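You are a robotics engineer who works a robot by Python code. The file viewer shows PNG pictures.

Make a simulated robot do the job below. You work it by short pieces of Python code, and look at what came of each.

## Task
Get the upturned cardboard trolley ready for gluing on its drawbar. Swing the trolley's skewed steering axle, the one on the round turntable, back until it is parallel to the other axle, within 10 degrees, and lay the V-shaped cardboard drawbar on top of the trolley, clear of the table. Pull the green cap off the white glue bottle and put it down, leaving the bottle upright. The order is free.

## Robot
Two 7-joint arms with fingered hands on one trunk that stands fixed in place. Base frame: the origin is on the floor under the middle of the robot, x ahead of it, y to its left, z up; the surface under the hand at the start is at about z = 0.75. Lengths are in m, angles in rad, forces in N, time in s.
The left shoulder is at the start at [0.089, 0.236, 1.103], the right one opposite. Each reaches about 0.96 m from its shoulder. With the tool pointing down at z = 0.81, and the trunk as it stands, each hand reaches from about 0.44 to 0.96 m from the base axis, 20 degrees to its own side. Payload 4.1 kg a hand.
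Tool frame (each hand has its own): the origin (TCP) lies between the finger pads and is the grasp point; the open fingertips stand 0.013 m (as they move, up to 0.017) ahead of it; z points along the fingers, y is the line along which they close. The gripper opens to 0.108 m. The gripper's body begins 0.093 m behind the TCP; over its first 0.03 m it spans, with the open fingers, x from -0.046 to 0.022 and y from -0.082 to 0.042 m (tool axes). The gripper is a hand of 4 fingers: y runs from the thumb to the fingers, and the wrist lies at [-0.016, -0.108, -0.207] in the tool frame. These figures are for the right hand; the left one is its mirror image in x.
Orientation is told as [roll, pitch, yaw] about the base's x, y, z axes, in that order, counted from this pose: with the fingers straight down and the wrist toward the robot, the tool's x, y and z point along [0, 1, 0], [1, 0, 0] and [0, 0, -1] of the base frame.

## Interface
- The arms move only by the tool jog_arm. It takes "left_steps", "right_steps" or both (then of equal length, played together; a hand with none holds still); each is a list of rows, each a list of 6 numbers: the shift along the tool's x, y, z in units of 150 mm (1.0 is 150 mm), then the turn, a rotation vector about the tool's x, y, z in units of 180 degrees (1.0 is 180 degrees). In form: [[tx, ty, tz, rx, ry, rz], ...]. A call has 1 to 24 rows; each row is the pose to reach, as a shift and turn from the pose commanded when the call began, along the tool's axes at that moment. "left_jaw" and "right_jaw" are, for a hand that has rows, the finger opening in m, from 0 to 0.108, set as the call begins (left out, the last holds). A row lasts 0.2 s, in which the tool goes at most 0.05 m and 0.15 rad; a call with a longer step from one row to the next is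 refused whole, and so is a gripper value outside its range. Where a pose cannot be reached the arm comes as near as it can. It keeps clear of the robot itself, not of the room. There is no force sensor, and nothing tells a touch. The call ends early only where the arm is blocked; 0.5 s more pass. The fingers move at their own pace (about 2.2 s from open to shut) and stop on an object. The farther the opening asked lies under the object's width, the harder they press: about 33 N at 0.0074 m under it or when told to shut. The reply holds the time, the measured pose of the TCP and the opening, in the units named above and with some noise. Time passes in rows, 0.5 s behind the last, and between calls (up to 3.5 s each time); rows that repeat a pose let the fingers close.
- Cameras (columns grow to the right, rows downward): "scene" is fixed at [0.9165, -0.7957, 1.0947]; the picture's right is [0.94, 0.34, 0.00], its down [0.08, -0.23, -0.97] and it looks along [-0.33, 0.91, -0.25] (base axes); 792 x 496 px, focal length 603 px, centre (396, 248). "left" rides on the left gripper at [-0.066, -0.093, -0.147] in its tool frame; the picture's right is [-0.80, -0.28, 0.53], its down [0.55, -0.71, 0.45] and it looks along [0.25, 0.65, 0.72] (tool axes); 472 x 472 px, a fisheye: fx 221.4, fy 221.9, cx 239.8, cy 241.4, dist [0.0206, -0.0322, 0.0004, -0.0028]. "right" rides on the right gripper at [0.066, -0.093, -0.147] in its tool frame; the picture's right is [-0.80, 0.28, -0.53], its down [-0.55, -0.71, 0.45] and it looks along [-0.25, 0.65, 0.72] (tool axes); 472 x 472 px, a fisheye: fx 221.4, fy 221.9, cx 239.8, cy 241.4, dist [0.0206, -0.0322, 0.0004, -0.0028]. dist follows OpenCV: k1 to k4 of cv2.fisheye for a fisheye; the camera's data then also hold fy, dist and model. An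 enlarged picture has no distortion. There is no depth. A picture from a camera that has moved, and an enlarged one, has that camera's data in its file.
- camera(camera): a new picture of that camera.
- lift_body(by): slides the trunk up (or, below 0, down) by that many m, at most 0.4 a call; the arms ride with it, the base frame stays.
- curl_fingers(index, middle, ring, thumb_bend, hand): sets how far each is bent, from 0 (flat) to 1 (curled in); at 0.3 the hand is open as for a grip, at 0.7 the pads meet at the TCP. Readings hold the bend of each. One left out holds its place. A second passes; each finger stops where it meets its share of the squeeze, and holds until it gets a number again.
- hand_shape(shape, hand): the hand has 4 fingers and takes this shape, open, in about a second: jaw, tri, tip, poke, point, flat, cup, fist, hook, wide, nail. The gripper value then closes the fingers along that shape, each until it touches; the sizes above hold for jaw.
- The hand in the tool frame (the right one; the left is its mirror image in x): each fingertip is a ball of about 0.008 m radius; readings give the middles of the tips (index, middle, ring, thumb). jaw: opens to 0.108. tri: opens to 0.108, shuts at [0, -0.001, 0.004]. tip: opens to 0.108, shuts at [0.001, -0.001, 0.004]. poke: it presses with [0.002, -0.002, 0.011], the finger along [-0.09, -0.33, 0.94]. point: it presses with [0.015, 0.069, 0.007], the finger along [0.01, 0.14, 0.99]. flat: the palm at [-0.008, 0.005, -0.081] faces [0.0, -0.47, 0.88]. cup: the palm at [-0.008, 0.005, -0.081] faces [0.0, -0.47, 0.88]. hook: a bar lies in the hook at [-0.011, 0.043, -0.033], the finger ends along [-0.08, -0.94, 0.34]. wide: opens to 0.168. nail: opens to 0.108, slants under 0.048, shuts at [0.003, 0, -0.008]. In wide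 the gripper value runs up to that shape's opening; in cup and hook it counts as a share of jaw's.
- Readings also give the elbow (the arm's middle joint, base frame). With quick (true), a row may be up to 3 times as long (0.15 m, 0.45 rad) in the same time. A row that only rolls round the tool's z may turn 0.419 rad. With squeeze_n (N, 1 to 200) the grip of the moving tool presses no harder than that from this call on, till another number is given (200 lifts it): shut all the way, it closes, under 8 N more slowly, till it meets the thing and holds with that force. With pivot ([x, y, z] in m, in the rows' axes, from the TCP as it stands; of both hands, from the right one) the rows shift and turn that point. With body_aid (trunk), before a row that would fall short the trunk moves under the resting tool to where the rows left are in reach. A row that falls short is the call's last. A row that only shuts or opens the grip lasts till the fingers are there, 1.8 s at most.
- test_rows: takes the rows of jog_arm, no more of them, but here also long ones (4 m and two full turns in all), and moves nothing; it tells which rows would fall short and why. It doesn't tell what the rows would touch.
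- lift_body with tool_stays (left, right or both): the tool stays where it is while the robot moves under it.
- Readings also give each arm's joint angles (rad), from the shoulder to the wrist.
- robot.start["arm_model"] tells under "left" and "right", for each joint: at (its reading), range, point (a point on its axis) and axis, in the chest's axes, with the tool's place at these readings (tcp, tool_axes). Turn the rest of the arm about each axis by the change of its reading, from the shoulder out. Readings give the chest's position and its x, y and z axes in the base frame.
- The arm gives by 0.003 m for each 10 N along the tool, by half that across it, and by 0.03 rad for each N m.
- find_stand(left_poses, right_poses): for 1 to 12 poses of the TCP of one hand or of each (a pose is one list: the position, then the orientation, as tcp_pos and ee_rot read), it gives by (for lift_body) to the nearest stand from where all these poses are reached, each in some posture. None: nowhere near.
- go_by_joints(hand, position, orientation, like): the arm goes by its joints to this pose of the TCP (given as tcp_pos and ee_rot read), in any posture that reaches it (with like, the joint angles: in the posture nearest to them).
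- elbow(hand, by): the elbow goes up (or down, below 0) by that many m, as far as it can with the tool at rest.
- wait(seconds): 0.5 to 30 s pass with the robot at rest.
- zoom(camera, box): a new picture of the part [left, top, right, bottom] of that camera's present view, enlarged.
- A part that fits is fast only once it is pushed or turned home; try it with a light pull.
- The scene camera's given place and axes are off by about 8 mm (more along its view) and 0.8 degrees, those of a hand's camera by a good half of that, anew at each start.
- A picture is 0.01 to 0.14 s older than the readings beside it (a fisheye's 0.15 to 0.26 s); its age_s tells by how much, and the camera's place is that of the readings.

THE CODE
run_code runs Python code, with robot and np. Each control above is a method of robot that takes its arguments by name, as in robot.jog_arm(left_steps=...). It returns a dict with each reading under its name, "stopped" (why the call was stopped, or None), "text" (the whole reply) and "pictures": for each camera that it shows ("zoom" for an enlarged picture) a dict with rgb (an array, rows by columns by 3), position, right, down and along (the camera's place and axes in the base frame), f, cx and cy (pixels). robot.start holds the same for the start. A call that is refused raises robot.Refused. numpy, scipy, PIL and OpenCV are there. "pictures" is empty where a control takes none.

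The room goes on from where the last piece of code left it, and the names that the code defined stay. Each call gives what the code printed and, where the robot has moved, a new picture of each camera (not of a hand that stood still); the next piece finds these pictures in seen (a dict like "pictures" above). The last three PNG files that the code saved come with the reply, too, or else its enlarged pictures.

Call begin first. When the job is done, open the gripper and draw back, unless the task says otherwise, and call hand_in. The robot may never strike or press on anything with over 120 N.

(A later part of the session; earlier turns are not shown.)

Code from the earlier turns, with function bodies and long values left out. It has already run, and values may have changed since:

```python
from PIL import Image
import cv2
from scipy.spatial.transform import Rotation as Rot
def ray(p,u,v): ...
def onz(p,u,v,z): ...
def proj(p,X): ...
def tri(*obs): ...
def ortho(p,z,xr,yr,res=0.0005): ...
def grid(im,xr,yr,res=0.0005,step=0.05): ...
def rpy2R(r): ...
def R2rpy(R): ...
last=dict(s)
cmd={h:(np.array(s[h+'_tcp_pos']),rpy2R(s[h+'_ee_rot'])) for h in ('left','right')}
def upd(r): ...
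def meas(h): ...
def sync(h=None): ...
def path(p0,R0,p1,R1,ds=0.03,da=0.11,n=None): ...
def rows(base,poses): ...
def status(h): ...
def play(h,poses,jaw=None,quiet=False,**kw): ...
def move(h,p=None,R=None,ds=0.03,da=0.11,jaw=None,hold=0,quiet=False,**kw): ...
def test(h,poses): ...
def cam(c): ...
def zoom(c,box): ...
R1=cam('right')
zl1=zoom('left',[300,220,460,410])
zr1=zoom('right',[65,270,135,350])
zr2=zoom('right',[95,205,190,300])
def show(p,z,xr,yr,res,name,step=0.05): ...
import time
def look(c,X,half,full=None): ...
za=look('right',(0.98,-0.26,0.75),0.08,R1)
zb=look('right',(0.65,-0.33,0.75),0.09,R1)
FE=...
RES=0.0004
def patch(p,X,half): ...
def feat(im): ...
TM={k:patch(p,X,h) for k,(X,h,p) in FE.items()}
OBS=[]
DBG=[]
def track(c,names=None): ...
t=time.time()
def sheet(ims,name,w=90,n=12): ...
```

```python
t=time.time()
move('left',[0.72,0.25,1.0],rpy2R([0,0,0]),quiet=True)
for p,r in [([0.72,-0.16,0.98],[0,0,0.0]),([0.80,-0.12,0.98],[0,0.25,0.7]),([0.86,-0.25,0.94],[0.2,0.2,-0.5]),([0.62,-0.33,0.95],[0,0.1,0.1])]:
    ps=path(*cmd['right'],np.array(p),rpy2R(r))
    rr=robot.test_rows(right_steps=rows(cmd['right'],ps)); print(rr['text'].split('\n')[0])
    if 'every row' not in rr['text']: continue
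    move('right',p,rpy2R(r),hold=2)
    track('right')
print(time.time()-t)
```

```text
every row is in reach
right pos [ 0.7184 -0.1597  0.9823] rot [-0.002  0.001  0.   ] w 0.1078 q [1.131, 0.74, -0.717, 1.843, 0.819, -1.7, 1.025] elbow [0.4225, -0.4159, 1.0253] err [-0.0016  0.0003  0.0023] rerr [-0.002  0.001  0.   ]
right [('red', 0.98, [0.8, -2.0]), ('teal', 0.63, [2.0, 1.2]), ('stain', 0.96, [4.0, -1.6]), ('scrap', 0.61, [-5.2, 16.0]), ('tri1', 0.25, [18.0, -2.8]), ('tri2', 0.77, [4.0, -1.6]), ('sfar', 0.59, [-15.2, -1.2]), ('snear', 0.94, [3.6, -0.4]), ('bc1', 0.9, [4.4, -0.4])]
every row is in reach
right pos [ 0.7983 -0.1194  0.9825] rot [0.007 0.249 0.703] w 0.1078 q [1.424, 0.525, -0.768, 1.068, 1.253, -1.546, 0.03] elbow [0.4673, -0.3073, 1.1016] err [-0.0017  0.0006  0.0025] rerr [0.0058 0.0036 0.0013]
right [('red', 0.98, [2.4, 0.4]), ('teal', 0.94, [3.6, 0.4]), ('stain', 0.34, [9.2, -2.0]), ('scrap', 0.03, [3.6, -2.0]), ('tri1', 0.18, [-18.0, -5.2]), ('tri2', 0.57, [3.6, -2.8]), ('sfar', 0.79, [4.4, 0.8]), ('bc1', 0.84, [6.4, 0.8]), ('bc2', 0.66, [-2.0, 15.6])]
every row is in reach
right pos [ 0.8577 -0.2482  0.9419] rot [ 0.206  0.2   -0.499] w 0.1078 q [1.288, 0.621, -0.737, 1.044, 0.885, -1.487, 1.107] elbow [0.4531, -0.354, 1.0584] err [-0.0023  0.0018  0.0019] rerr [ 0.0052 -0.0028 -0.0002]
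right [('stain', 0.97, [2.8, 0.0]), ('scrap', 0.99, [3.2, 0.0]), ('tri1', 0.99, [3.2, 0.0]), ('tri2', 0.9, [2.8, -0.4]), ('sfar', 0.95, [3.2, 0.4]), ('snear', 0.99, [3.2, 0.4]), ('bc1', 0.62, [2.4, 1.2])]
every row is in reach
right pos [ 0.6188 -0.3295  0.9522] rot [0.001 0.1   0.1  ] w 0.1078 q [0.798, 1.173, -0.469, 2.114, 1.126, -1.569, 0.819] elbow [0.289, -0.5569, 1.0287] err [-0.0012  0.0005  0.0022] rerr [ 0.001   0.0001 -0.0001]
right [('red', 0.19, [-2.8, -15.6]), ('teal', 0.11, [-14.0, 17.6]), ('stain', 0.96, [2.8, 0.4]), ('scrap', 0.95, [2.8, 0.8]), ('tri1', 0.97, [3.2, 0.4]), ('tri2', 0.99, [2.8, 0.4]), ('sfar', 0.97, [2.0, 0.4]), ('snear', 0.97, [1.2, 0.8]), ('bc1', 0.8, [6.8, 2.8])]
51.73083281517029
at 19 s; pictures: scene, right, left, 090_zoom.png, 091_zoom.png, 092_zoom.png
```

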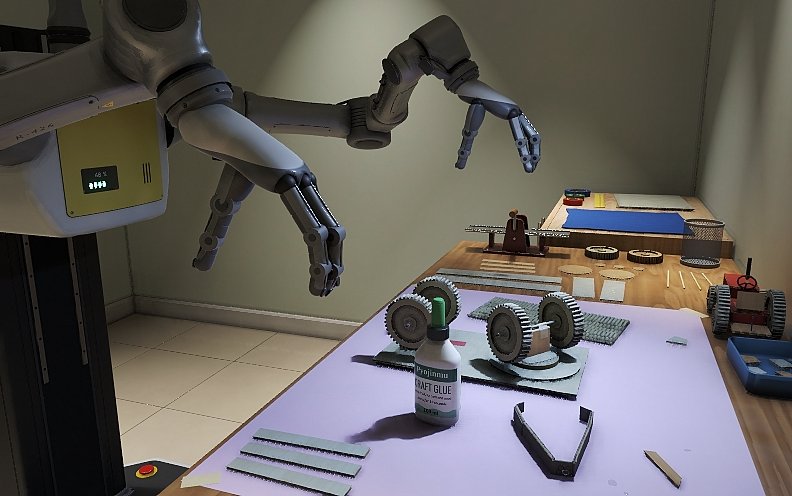

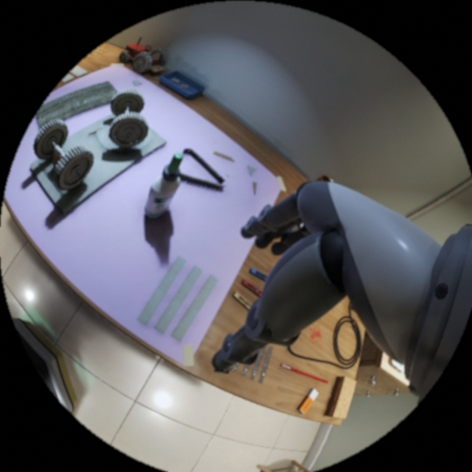

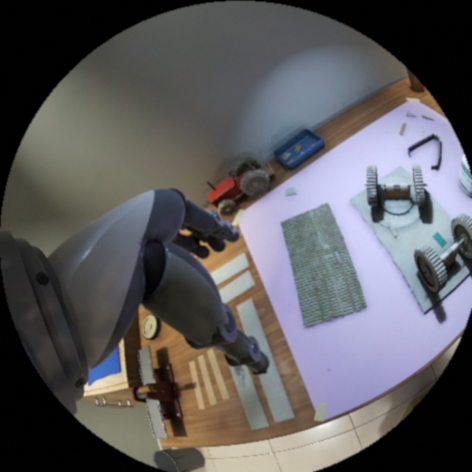

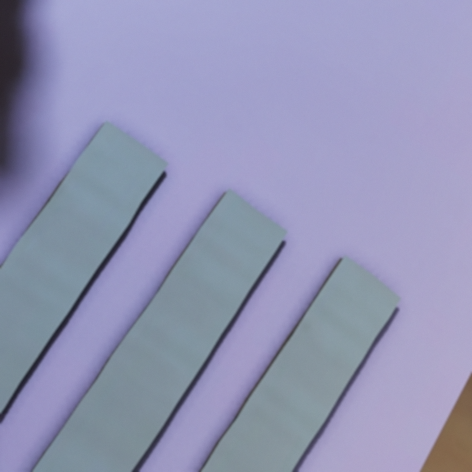

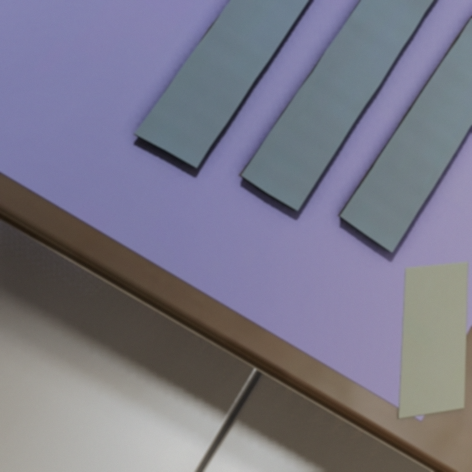

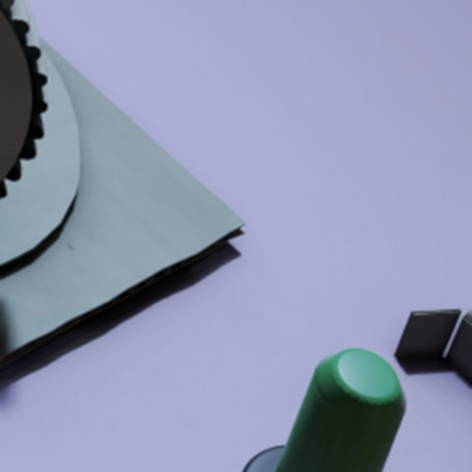

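```python
t=time.time()
move('right',[0.60,-0.45,1.0],rpy2R([0,0,0]),quiet=True)
for p,r in [([0.70,0.02,0.98],[0,0,0.0]),([0.80,-0.05,0.98],[0,0.2,-0.7]),([0.78,-0.13,0.99],[-0.15,0.1,-0.25]),([0.84,0.06,0.95],[-0.2,0.2,0.3])]:
    ps=path(*cmd['left'],np.array(p),rpy2R(r))
    rr=robot.test_rows(left_steps=rows(cmd['left'],ps)); print(rr['text'].split('\n')[0])
    if 'every row' not in rr['text']: continue
    move('left',p,rpy2R(r),hold=3)
    track('left')
print(time.time()-t)
from scipy.optimize import least_squares
def BA(thr=0.88):
    ob=[o for o in OBS if o['sc']>thr]
    ks=sorted({o['k'] for o in ob}); cs=['left','right']
    ob=[o for o in ob if o['c'] in cs]
    vs=sorted({(o['c'],o['t']) for o in ob})
    def f(x):
        r=[]
        for o in ob:
            c=x[6*cs.index(o['c']):][:6]; X=x[12+3*ks.index(o['k']):][:3]
            v=x[12+3*len(ks)+6*vs.index((o['c'],o['t'])):][:6]
            R=o['R']@Rot.from_rotvec(c[3:]+v[3:]).as_matrix(); p=o['pos']+o['R']@(c[:3]+v[:3])
            d=R.T@(X-p); n=np.linalg.norm(d)
            r+=list((d/n-o['dc'])*n/0.0006)
        for i in range(2): r+=list(x[6*i:6*i+3]/0.004)+list(x[6*i+3:6*i+6]/0.007)
        for i in range(len(vs)):
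            v=x[12+3*len(ks)+6*i:][:6]; r+=list(v[:3]/0.0006)+list(v[3:]/0.0015)
        return np.array(r)
    x0=np.r_[np.zeros(12),np.concatenate([FE[k][0] for k in ks]),np.zeros(6*len(vs))]
    so=least_squares(f,x0,loss='soft_l1',x_scale=0.001)
    C=np.sqrt(np.diag(np.linalg.inv(so.jac.T@so.jac)))
    print('rms',np.sqrt(np.mean(so.fun**2)),len(ob))
    for i,c in enumerate(cs): print(c,so.x[6*i:6*i+6],C[6*i:6*i+6])
    for i,k in enumerate(ks): print(k,so.x[12+3*i:][:3],C[12+3*i:][:3])
    print(so.x[12+3*len(ks):].reshape(-1,6))
    return {c:so.x[6*i:6*i+6] for i,c in enumerate(cs)},{k:so.x[12+3*i:][:3] for i,k in enumerate(ks)}
CAL,PTS=BA()
```

```text
every row is in reach
left pos [0.6986 0.0199 0.9805] rot [ 0.001  0.004 -0.001] w 0.1078 q [1.312, 0.557, -0.935, 1.789, 0.819, -1.726, 1.274] elbow [0.4593, 0.3301, 1.0564] err [-0.0014 -0.0001  0.0005] rerr [ 0.001  0.004 -0.001]
left [('red', 0.93, [0.8, 0.8]), ('teal', 0.46, [0.8, 0.0]), ('stain', 0.97, [0.4, -1.6]), ('scrap', 0.99, [0.8, -2.0]), ('tri1', 0.92, [0.0, -3.2]), ('tri2', 0.95, [-0.8, -2.8]), ('bc1', 0.96, [2.0, 0.4]), ('bc2', 0.85, [1.2, -0.4])]
every row is in reach
left pos [ 0.7992 -0.0503  0.9808] rot [ 0.001  0.203 -0.694] w 0.1078 q [1.583, 0.255, -0.923, 0.841, 1.258, -1.386, 0.159] elbow [0.4701, 0.1822, 1.1275] err [-0.0008 -0.0003  0.0008] rerr [0.0027 0.0017 0.0058]
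left [('red', 0.98, [1.2, 1.6]), ('teal', 0.98, [1.2, 1.2]), ('stain', 0.97, [-0.4, -1.2]), ('scrap', 0.99, [0.0, -1.2]), ('tri1', 0.95, [-0.8, -2.8]), ('tri2', 0.97, [-1.6, -2.4]), ('sfar', 0.92, [-1.6, 3.6]), ('snear', 0.96, [-1.6, 5.2]), ('bc1', 0.93, [1.6, 1.2]), ('bc2', 0.69, [-0.4, 7.2])]
every row is in reach
left pos [ 0.7794 -0.1312  0.9898] rot [-0.148  0.099 -0.249] w 0.1078 q [1.56, 0.227, -0.972, 1.054, 1.065, -1.349, 0.897] elbow [0.4721, 0.1739, 1.1133] err [-0.0006 -0.0012 -0.0002] rerr [ 0.0017 -0.0015  0.0008]
left [('red', 0.98, [2.4, -0.8]), ('teal', 0.64, [6.4, 0.4]), ('stain', 0.97, [-0.4, -2.4]), ('scrap', 0.99, [0.0, -3.2]), ('tri1', 0.98, [-1.2, -3.6]), ('tri2', 0.98, [-2.0, -3.2]), ('sfar', 0.78, [-0.8, 2.8]), ('bc1', 0.74, [2.8, -0.8]), ('bc2', 0.54, [4.0, 18.0])]
every row is in reach
left pos [0.8381 0.0601 0.9505] rot [-0.197  0.201  0.298] w 0.1078 q [1.412, 0.429, -0.904, 1.061, 0.96, -1.466, 1.194] elbow [0.4733, 0.2689, 1.0832] err [-0.0019  0.0001  0.0005] rerr [ 0.0025  0.0018 -0.0026]
left [('red', 0.98, [0.0, -1.6]), ('teal', 0.99, [0.0, -1.6]), ('stain', 0.96, [-1.6, -4.0]), ('scrap', 0.97, [-0.8, -4.0]), ('tri1', 0.95, [-1.6, -6.4]), ('tri2', 0.96, [-2.4, -5.6]), ('bc1', 0.97, [0.4, -1.6]), ('bc2', 0.72, [1.2, 0.4])]
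53.8873131275177
code10:31: RuntimeWarning: invalid value encountered in sqrt
  C=np.sqrt(np.diag(np.linalg.inv(so.jac.T@so.jac)))
rms 0.3454107455967151 58
left [-0.0009 -0.0037  0.0003 -0.0054 -0.0039 -0.0039] [0.0014 0.002  0.0021 0.0041 0.0029 0.0029]
right [-0.001  -0.001   0.0001 -0.0024  0.0033  0.0063] [0.002  0.0017 0.0022 0.0033 0.0043 0.0034]
bc1 [ 0.8926 -0.0963  0.7588] [0.0015 0.0011 0.0029]
bc2 [0.6284 0.0719 0.7671] [nan nan nan]
red [0.7126 0.0157 0.7585] [0.0011 0.001  0.0029]
scrap [ 0.9847 -0.2158  0.7535] [0.0016 0.0012 0.0028]
sfar [ 0.7023 -0.3227  0.7528] [0.0012 0.0012 0.0027]
snear [ 0.5712 -0.3237  0.7525] [0.0013 0.0014 0.0028]
stain [ 0.9361 -0.2544  0.752 ] [0.0015 0.0012 0.0027]
teal [ 0.7092 -0.0324  0.7604] [0.0011 0.001  0.0035]
tri1 [ 1.014  -0.2908  0.7548] [0.0018 0.0014 0.0029]
tri2 [ 0.9688 -0.3225  0.7547] [0.0016 0.0014 0.0029]
[[-0.0002 -0.0001  0.      0.0004 -0.0003 -0.0004]
 [ 0.0006 -0.     -0.      0.      0.0021  0.0005]
 [ 0.0001  0.0001  0.0001 -0.0005  0.0002  0.    ]
 [-0.0002  0.0001 -0.0003 -0.0006 -0.0008 -0.0008]
 [-0.0002 -0.0001  0.0002  0.0004 -0.0006  0.0004]
 [ 0.0003 -0.0006  0.0003  0.0019  0.0014  0.0004]
 [-0.0003 -0.0002 -0.0003 -0.0001 -0.0009  0.0005]
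 [-0.0002  0.0008 -0.0001 -0.0015 -0.0005 -0.0006]
 [ 0.0003  0.0003  0.0001 -0.0007  0.0008 -0.    ]
 [-0.0002 -0.0002  0.0001  0.0005 -0.0004 -0.    ]]
at 30 s; pictures: scene, right, left, 139_zoom.png, 140_zoom.png, 141_zoom.png
```

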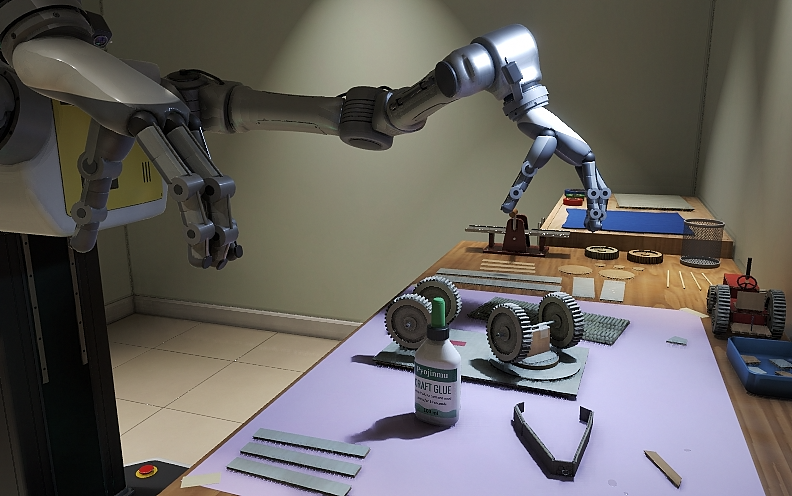

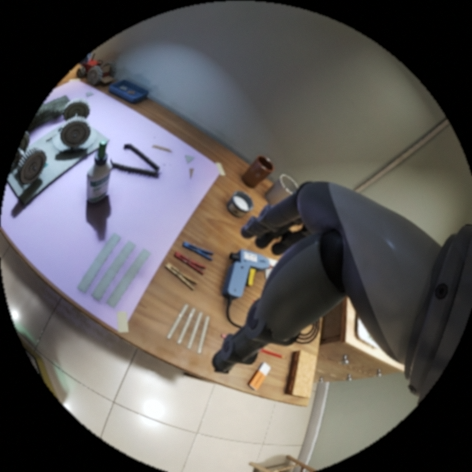

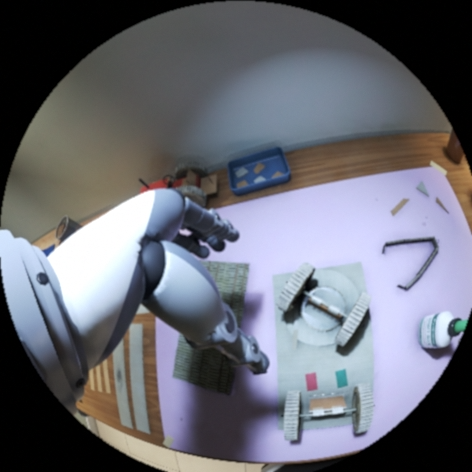

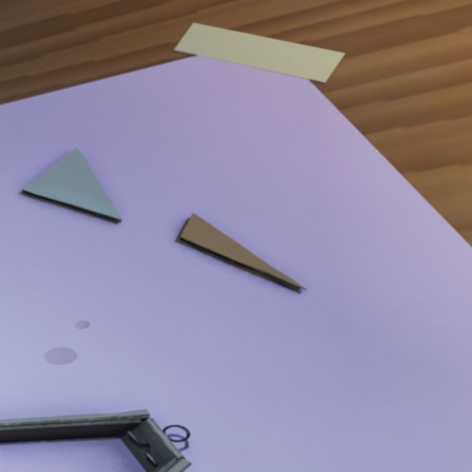

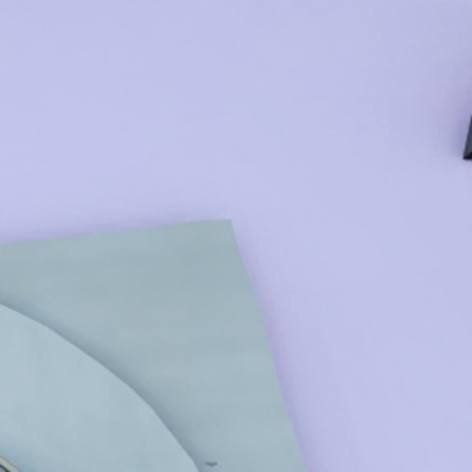

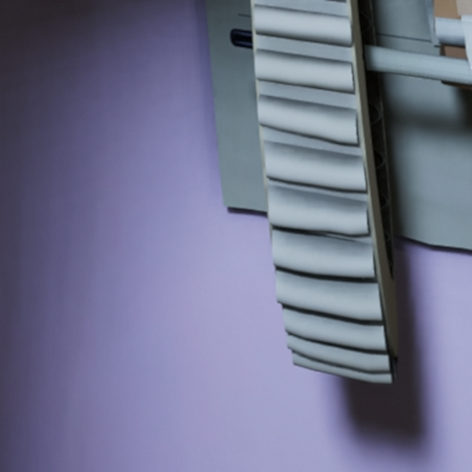

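```python
def fix(p,c):
    if c not in CAL or p.get('fixed'): return p
    q=dict(p); R=np.array([p['right'],p['down'],p['along']]).T
    q['position']=np.array(p['position'])+R@CAL[c][:3]
    R2=R@Rot.from_rotvec(CAL[c][3:]).as_matrix()
    q['right'],q['down'],q['along']=R2.T; q['fixed']=True
    return q
def flook(c,X,half): return fix(look(c,X,half),c)
zl1f=fix(zl1,'left'); zr1f=fix(zr1,'right'); zr2f=fix(zr2,'right')
A1=flook('left',(0.83,-0.015,0.80),0.085)
A2=flook('left',(0.67,0.0,0.80),0.075)
print(A1['position'])
show(A1,0.80,(0.74,0.92),(-0.11,0.07),0.00025,'a.png',0.02)
show(zl1f,0.80,(0.74,0.92),(-0.11,0.07),0.00025,'b.png',0.02)
show(A2,0.80,(0.60,0.74),(-0.10,0.08),0.00025,'c.png',0.02)
```

```text
[0.7929 0.0082 1.1254]
at 30 s; pictures: a.png, b.png, c.png
```

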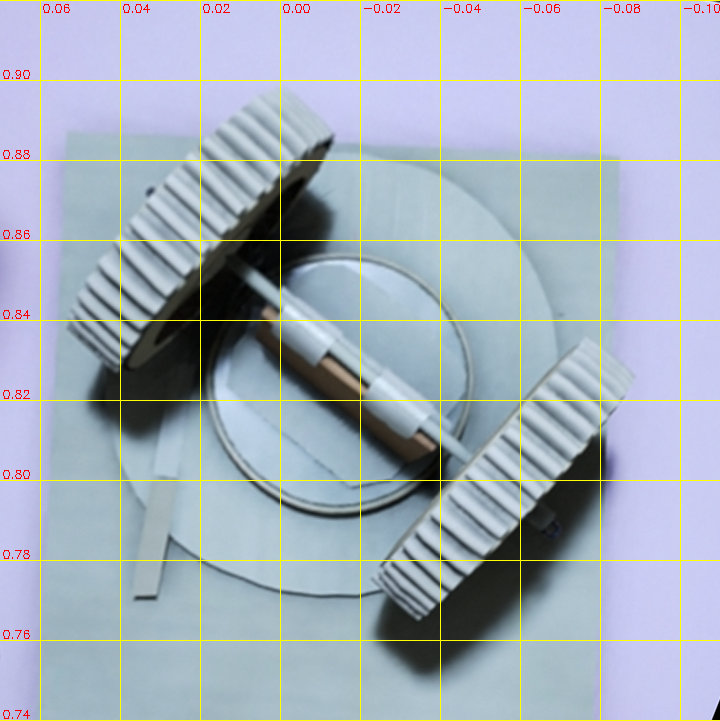

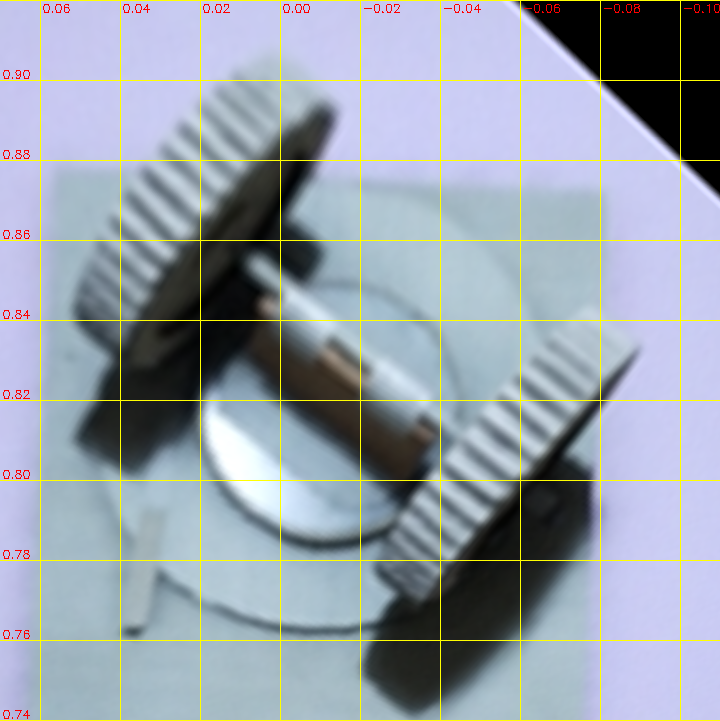

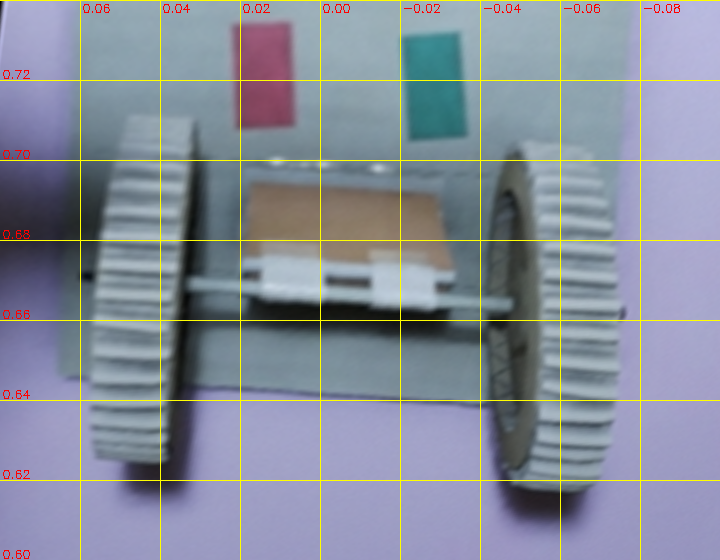

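```python
def oray(p,z,xr,yr,res,col,row):
    X=np.array([xr[1]-row*res,yr[1]-col*res,z]); d=X-p['position']; return np.array(p['position']),d/np.linalg.norm(d)
def tri2(*rs):
    A=np.zeros((3,3));b=np.zeros(3)
    for o,d in rs:
        M=np.eye(3)-np.outer(d,d);A+=M;b+=M@o
    X=np.linalg.solve(A,b)
    return X,[round(float(np.linalg.norm((np.eye(3)-np.outer(d,d))@(X-o))),4) for o,d in rs]
g=(0.80,(0.74,0.92),(-0.11,0.07),0.00025)
print('axle mid',tri2(oray(A1,*g,352,362),oray(zl1f,*g,352,345)))
g2=(0.80,(0.60,0.74),(-0.10,0.08),0.00025); 
show(zl1f,*g2,'c.png',0.02)
B1=flook('left',(0.785,0.035,0.76),0.03)
Image.fromarray(B1['rgb']).save('a.png')
Z4=zoom('scene',[480,280,600,390]); Image.fromarray(Z4['rgb']).save('b.png')
```

```text
axle mid (array([ 0.828 , -0.0163,  0.8148]), [0.0006, 0.0006])
at 30 s; pictures: c.png, a.png, b.png
```

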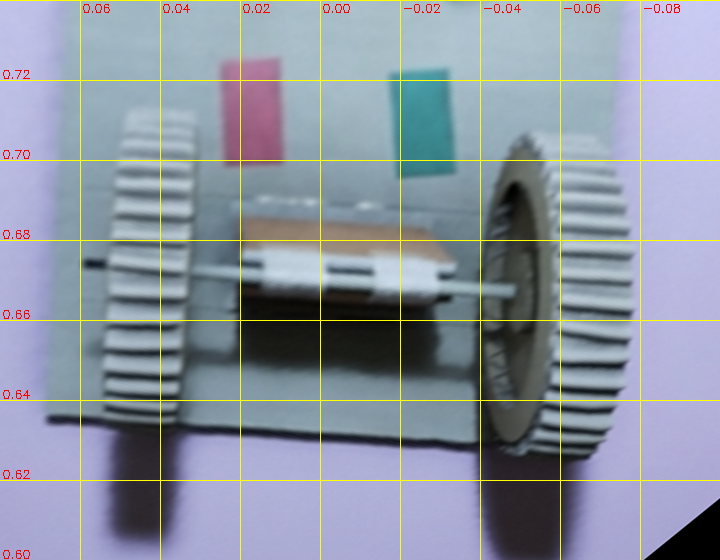

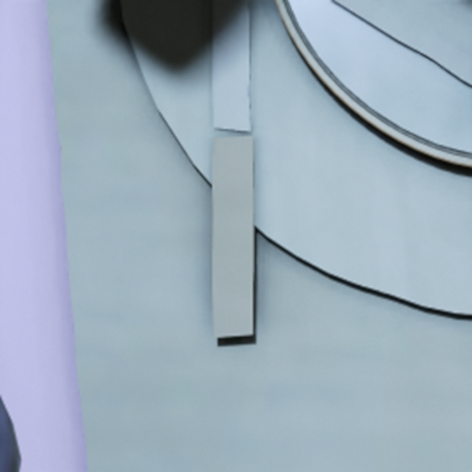

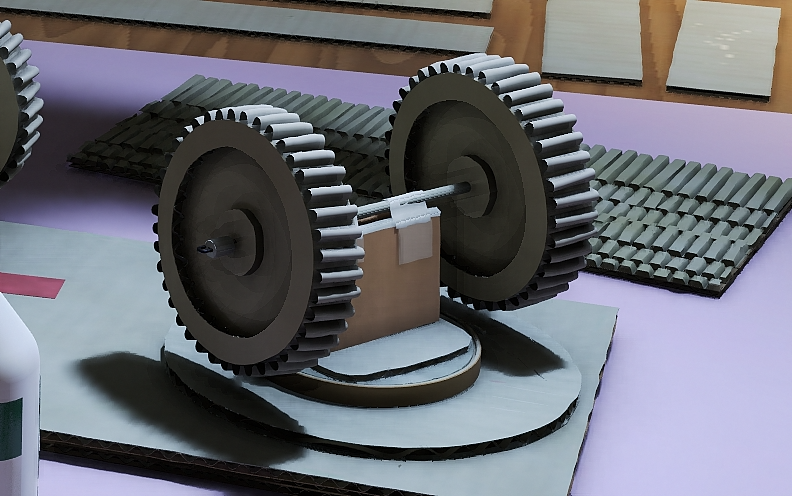

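```python
PIV=np.array([0.828,-0.017,0.0])
move('left',[0.822,-0.023,0.93],rpy2R([0,0,np.radians(-40)]))
ims=[]
for sh in ('tip','tri','jaw'):
    upd(robot.hand_shape(shape=sh,hand='left'))
    move('left',jaw=0.035,hold=6,quiet=True)
    print(sh,last['left_fingertips'],last['left_grip_width'],last['left_bend'])
    z=zoom('scene',[440,110,620,300]); Image.fromarray(z['rgb']).save(f'{sh}.png')
```

```text
left pos [ 0.8209 -0.0228  0.9315] rot [-0.001  0.003 -0.695] w 0.1078 q [1.396, 0.396, -0.939, 1.115, 1.155, -1.154, 0.239] elbow [0.4713, 0.2604, 1.069] err [-0.0011  0.0002  0.0015] rerr [0.0012 0.0029 0.0031]
tip [[-0.0001, 0.0251, 0.0049], [0.0092, -0.0037, -0.051], [0.0269, -0.0089, -0.0589], [0.0021, -0.0258, 0.0028]] 0.0347 [0.56, 0.93, 0.95, 0.57]
tri [[-0.0091, 0.0252, 0.0041], [0.0097, 0.025, 0.0049], [0.0267, -0.009, -0.0598], [0.0019, -0.0243, 0.0029]] 0.0344 [0.57, 0.57, 0.95, 0.57]
jaw [[-0.0087, 0.0255, 0.0042], [0.0094, 0.0253, 0.004], [0.0271, 0.0262, 0.0004], [0.0017, -0.026, 0.0031]] 0.0342 [0.58, 0.57, 0.57, 0.58]
at 45 s; pictures: scene, left, tip.png, tri.png, jaw.png
```

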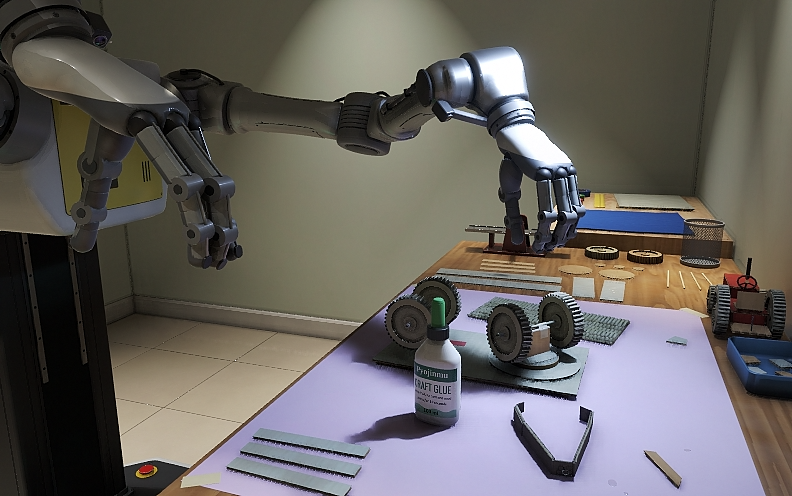

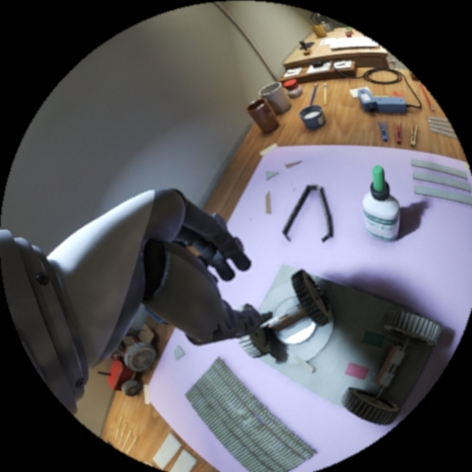

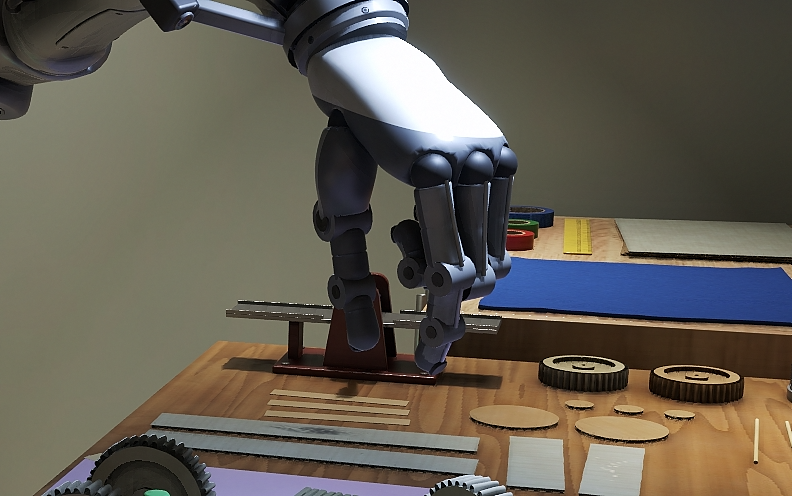

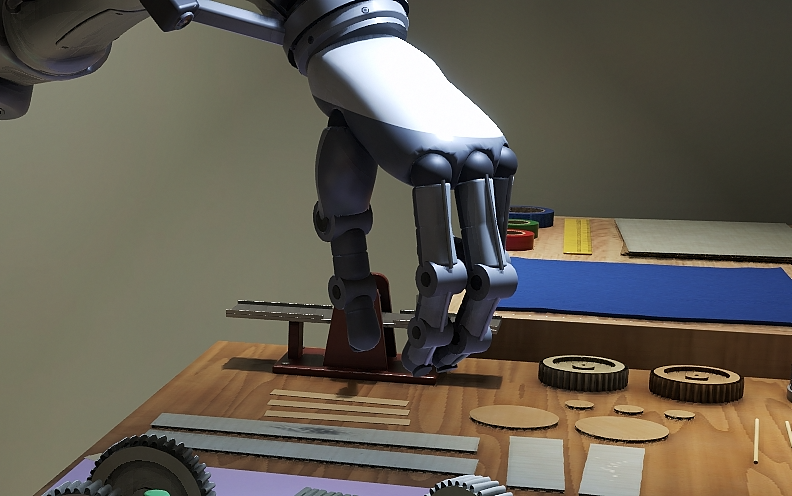

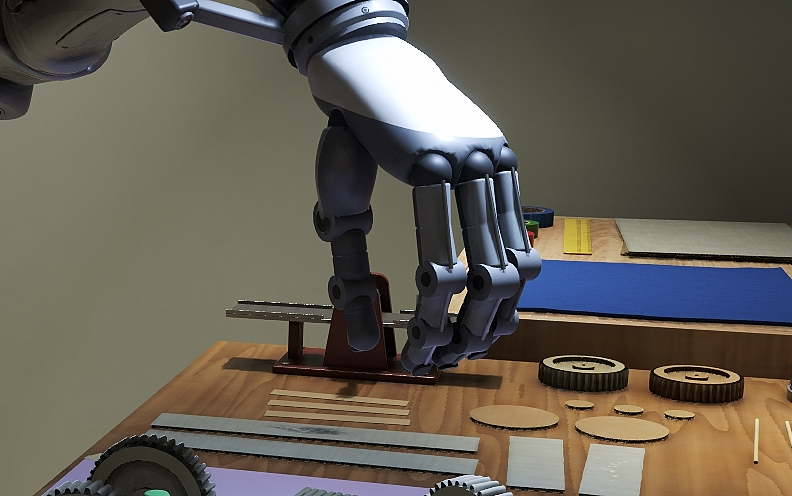

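```python
move('left',[0.80,0.02,0.99],rpy2R([0,0,-0.5]),quiet=True)
move('left',[0.72,0.20,0.97],rpy2R([0,0,-0.3]))
upd(robot.hand_shape(shape='tri',hand='right'))
yaw0=np.radians(50.1)
W0=np.array([0.8003,-0.053,0.843])
Rw=rpy2R([0,0,yaw0])
ps=path(*cmd['right'],W0+[0,0,0.14],Rw)+path(W0+[0,0,0.14],Rw,W0,Rw)
def rotz(p,R,a,c=PIV):
    Q=Rot.from_euler('z',a).as_matrix(); c=np.array([c[0],c[1],0]); return c+Q@(p-c),Q@R
pe,Re=rotz(W0,Rw,np.radians(36))
test('right',path(*cmd['right'],W0+[0,0,0.14],Rw,n=12)+path(W0+[0,0,0.14],Rw,W0,Rw,n=4)+[rotz(W0,Rw,np.radians(a)) for a in (8,16,24,32,40)])
move('right',W0+[0,0,0.14],Rw,jaw=0.045)
move('right',W0+[0,0,0.04],Rw,hold=2)
print(last['right_fingertips'])
```

```text
left pos [0.7186 0.1996 0.9718] rot [-0.001  0.003 -0.304] w 0.0342 q [1.145, 0.956, -0.805, 1.848, 1.073, -1.381, 0.738] elbow [0.3865, 0.4766, 1.0624] err [-0.0014 -0.0004  0.0018] rerr [-0.0001  0.0032 -0.004 ]
right hand would fall short: row 20, 21 (row 20: the arm is stretched; short by 0.003 m and 0.035 rad; no clear posture reaches the last pose from here; it does with the tool turned by [0.0, -0.524, 0.0] rad about the base axes; with body_aid the robot looks for a place from which the rows are in reach)
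right fingertips at the last pose, as now bent (base frame): [[0.819, 0.0, 0.841], [0.839, 0.001, 0.841], [0.856, -0.069, 0.901], [0.836, -0.122, 0.843]]
right pos [ 0.7997 -0.0505  0.9855] rot [ 0.001 -0.001  0.875] w 0.0441 q [1.349, 0.525, -0.721, 1.246, 1.26, -1.342, -0.016] elbow [0.4621, -0.3125, 1.0688] err [-0.0006  0.0025  0.0025] rerr [0.0014 0.0001 0.0006]
right pos [ 0.7988 -0.0514  0.8856] rot [ 0.001 -0.001  0.875] w 0.0441 q [1.208, 0.503, -0.78, 1.271, 1.187, -1.21, -0.035] elbow [0.4547, -0.3209, 1.014] err [-0.0015  0.0016  0.0026] rerr [0.0014 0.0001 0.0006]
[[0.0091, 0.0298, 0.0045], [-0.0092, 0.0297, 0.0035], [-0.0278, -0.0071, -0.0604], [-0.0026, -0.0311, 0.0028]]
at 55 s; pictures: scene, right, left
```

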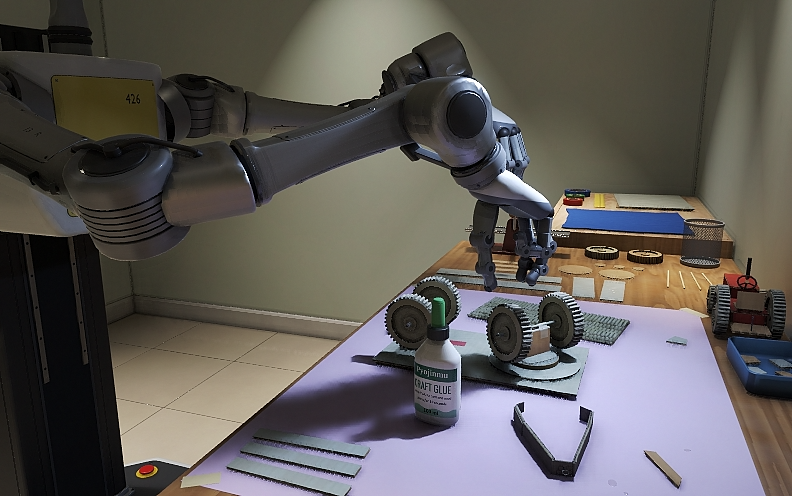

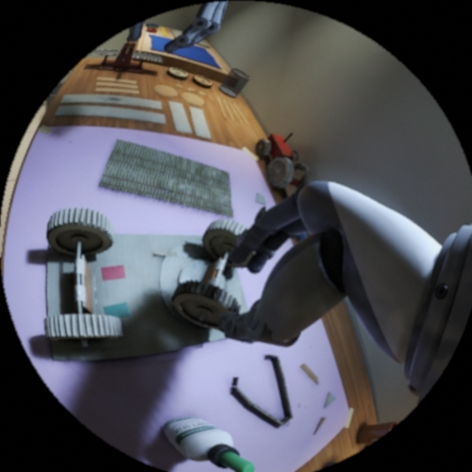

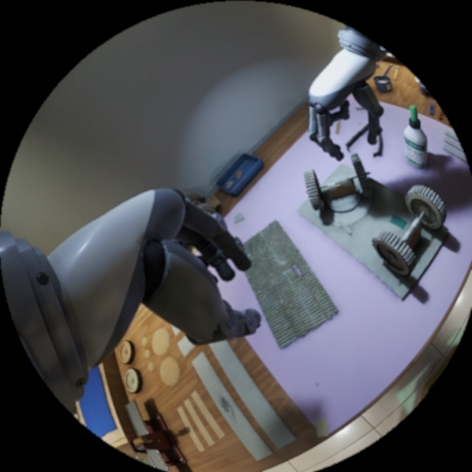

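```python
Rwt=Rot.from_rotvec(-0.42*Rw[:,1]).as_matrix()@Rw
WC=np.array([0.8003,-0.053,0.813])
G0=WC-0.031*Rwt[:,2]
print(G0,Rwt[:,2])
test('right',path(*cmd['right'],G0-0.04*Rwt[:,2],Rwt,n=5)+path(G0-0.04*Rwt[:,2],Rwt,G0,Rwt,n=2)+[rotz(G0,Rwt,np.radians(a)) for a in (8,16,24,32,40,48)])
def settle(h,p,R=None,n=1,**kw):
    "command so that the measured pose comes to p"
    for i in range(n):
        pm,Rm=meas(h); e=np.array(p)-pm
        Rn=cmd[h][1] if R is None else R@Rm.T@cmd[h][1]
        move(h,cmd[h][0]+e,Rn,hold=1,quiet=True,**kw)
    status(h)
move('right',G0-0.035*Rwt[:,2],Rwt,ds=0.015,hold=2)
z=zoom('scene',[450,220,610,380]);Image.fromarray(z['rgb']).save('a.png')
z=flook('left',G0,0.07);Image.fromarray(z['rgb']).save('b.png')
z=flook('right',G0,0.05);Image.fromarray(z['rgb']).save('c.png')
```

```text
[ 0.7906 -0.0449  0.8413] [ 0.3128 -0.2616 -0.9131]
every row is in reach
right fingertips at the last pose, as now bent (base frame): [[0.812, -0.033, 0.835], [0.828, -0.031, 0.844], [0.824, -0.07, 0.909], [0.831, -0.092, 0.842]]
right pos [ 0.779  -0.0337  0.8747] rot [-0.416 -0.002  0.87 ] w 0.0441 q [1.143, 0.517, -0.96, 1.573, 0.698, -1.22, 0.188] elbow [0.443, -0.3322, 0.9885] err [-0.0007  0.002   0.0014] rerr [ 0.0041  0.0018 -0.0044]
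at 57 s; pictures: scene, right, a.png, b.png, c.png
```

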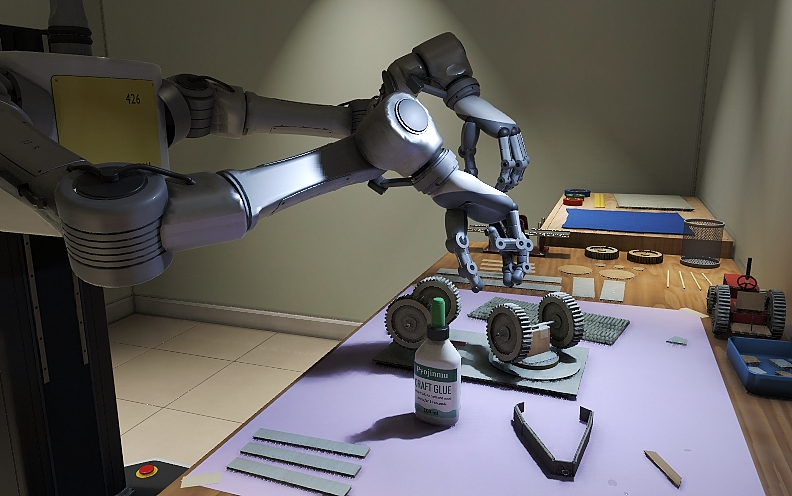

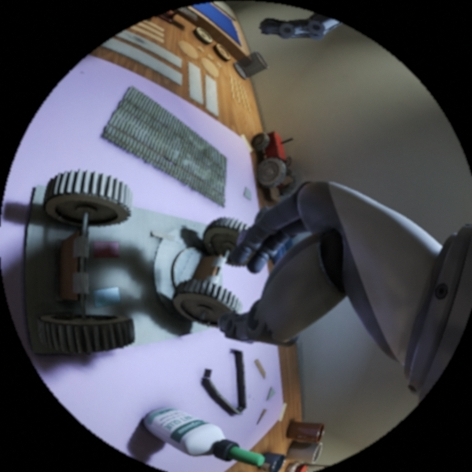

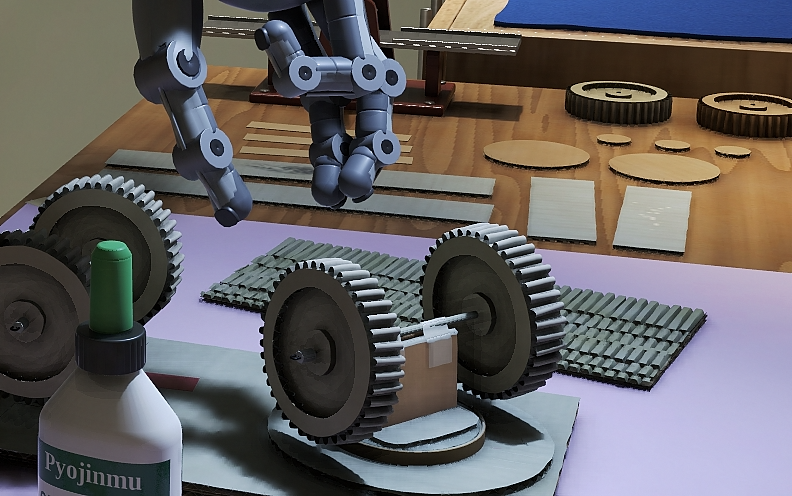

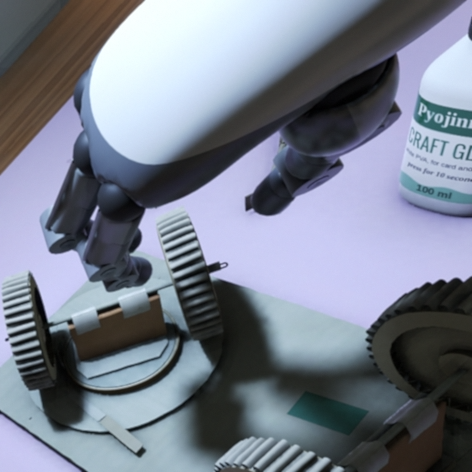

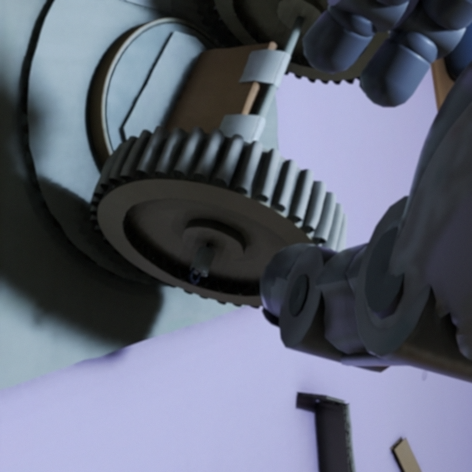

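```python
SREF=zoom('scene',[350,260,610,420])
off=meas('right')[0]-cmd['right'][0]
move('right',G0-off,Rwt,ds=0.008,hold=1)
z=zoom('scene',[450,240,610,380]);Image.fromarray(z['rgb']).save('a.png')
z=flook('left',G0,0.06);Image.fromarray(z['rgb']).save('b.png')
z=flook('right',G0,0.05);Image.fromarray(z['rgb']).save('c.png')
```

```text
right pos [ 0.7884 -0.0459  0.8434] rot [-0.412 -0.004  0.87 ] w 0.0441 q [1.105, 0.51, -0.974, 1.515, 0.675, -1.148, 0.157] elbow [0.4399, -0.3314, 0.9715] err [-0.0029  0.001   0.0035] rerr [ 0.0082  0.0036 -0.0044]
at 58 s; pictures: scene, right, a.png, b.png, c.png
```

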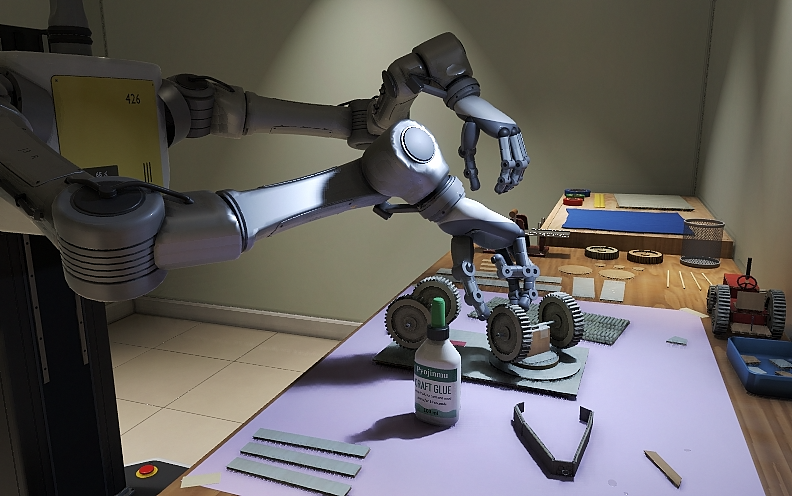

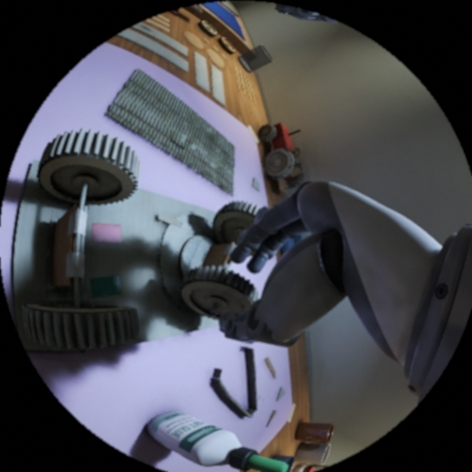

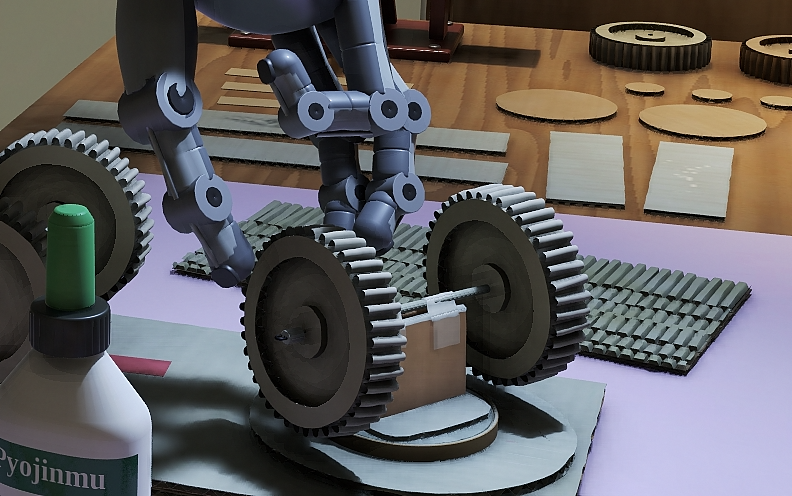

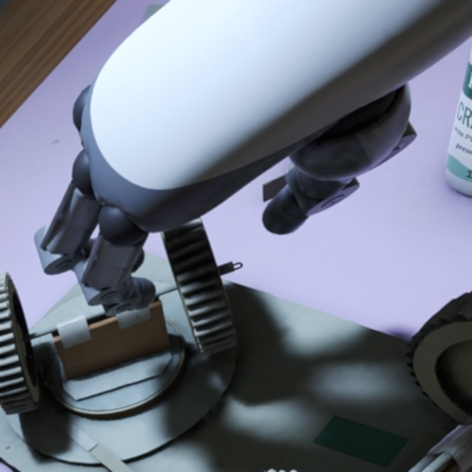

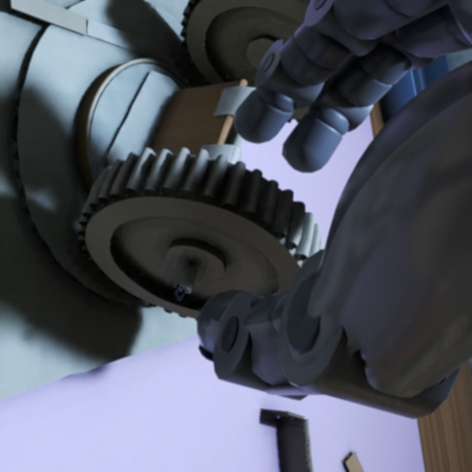

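```python
upd(robot.wait(seconds=1.0)); status('right')
settle('right',G0+0.002*Rwt[:,2],jaw=0.026)
upd(robot.wait(seconds=1.0)); status('right')
print(last['right_fingertips'])
z=zoom('scene',[460,270,580,370]);Image.fromarray(z['rgb']).save('a.png')
z=flook('left',G0,0.035);Image.fromarray(z['rgb']).save('b.png')
z=flook('right',G0,0.035);Image.fromarray(z['rgb']).save('c.png')
```

```text
right pos [ 0.7886 -0.0456  0.8436] rot [-0.424  0.002  0.872] w 0.0441 q [1.108, 0.508, -0.977, 1.513, 0.672, -1.154, 0.157] elbow [0.4381, -0.3312, 0.9734] err [-0.0027  0.0013  0.0037] rerr [-0.0041 -0.0018 -0.0024]
right pos [ 0.7926 -0.0458  0.8384] rot [-0.424  0.002  0.872] w 0.0292 q [1.107, 0.503, -0.981, 1.499, 0.668, -1.143, 0.152] elbow [0.4347, -0.3322, 0.9736] err [-0.0013  0.0009  0.0027] rerr [-0.0041 -0.0018 -0.0024]
right pos [ 0.7927 -0.0459  0.8383] rot [-0.422  0.002  0.872] w 0.0257 q [1.107, 0.503, -0.981, 1.499, 0.668, -1.143, 0.152] elbow [0.4347, -0.3322, 0.9736] err [-0.0012  0.0008  0.0026] rerr [-0.0028 -0.0002 -0.0024]
[[0.0096, 0.021, 0.0038], [-0.0098, 0.0215, 0.0041], [-0.026, -0.0083, -0.059], [-0.0004, -0.021, 0.0029]]
at 61 s; pictures: scene, right, a.png, b.png, c.png
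```

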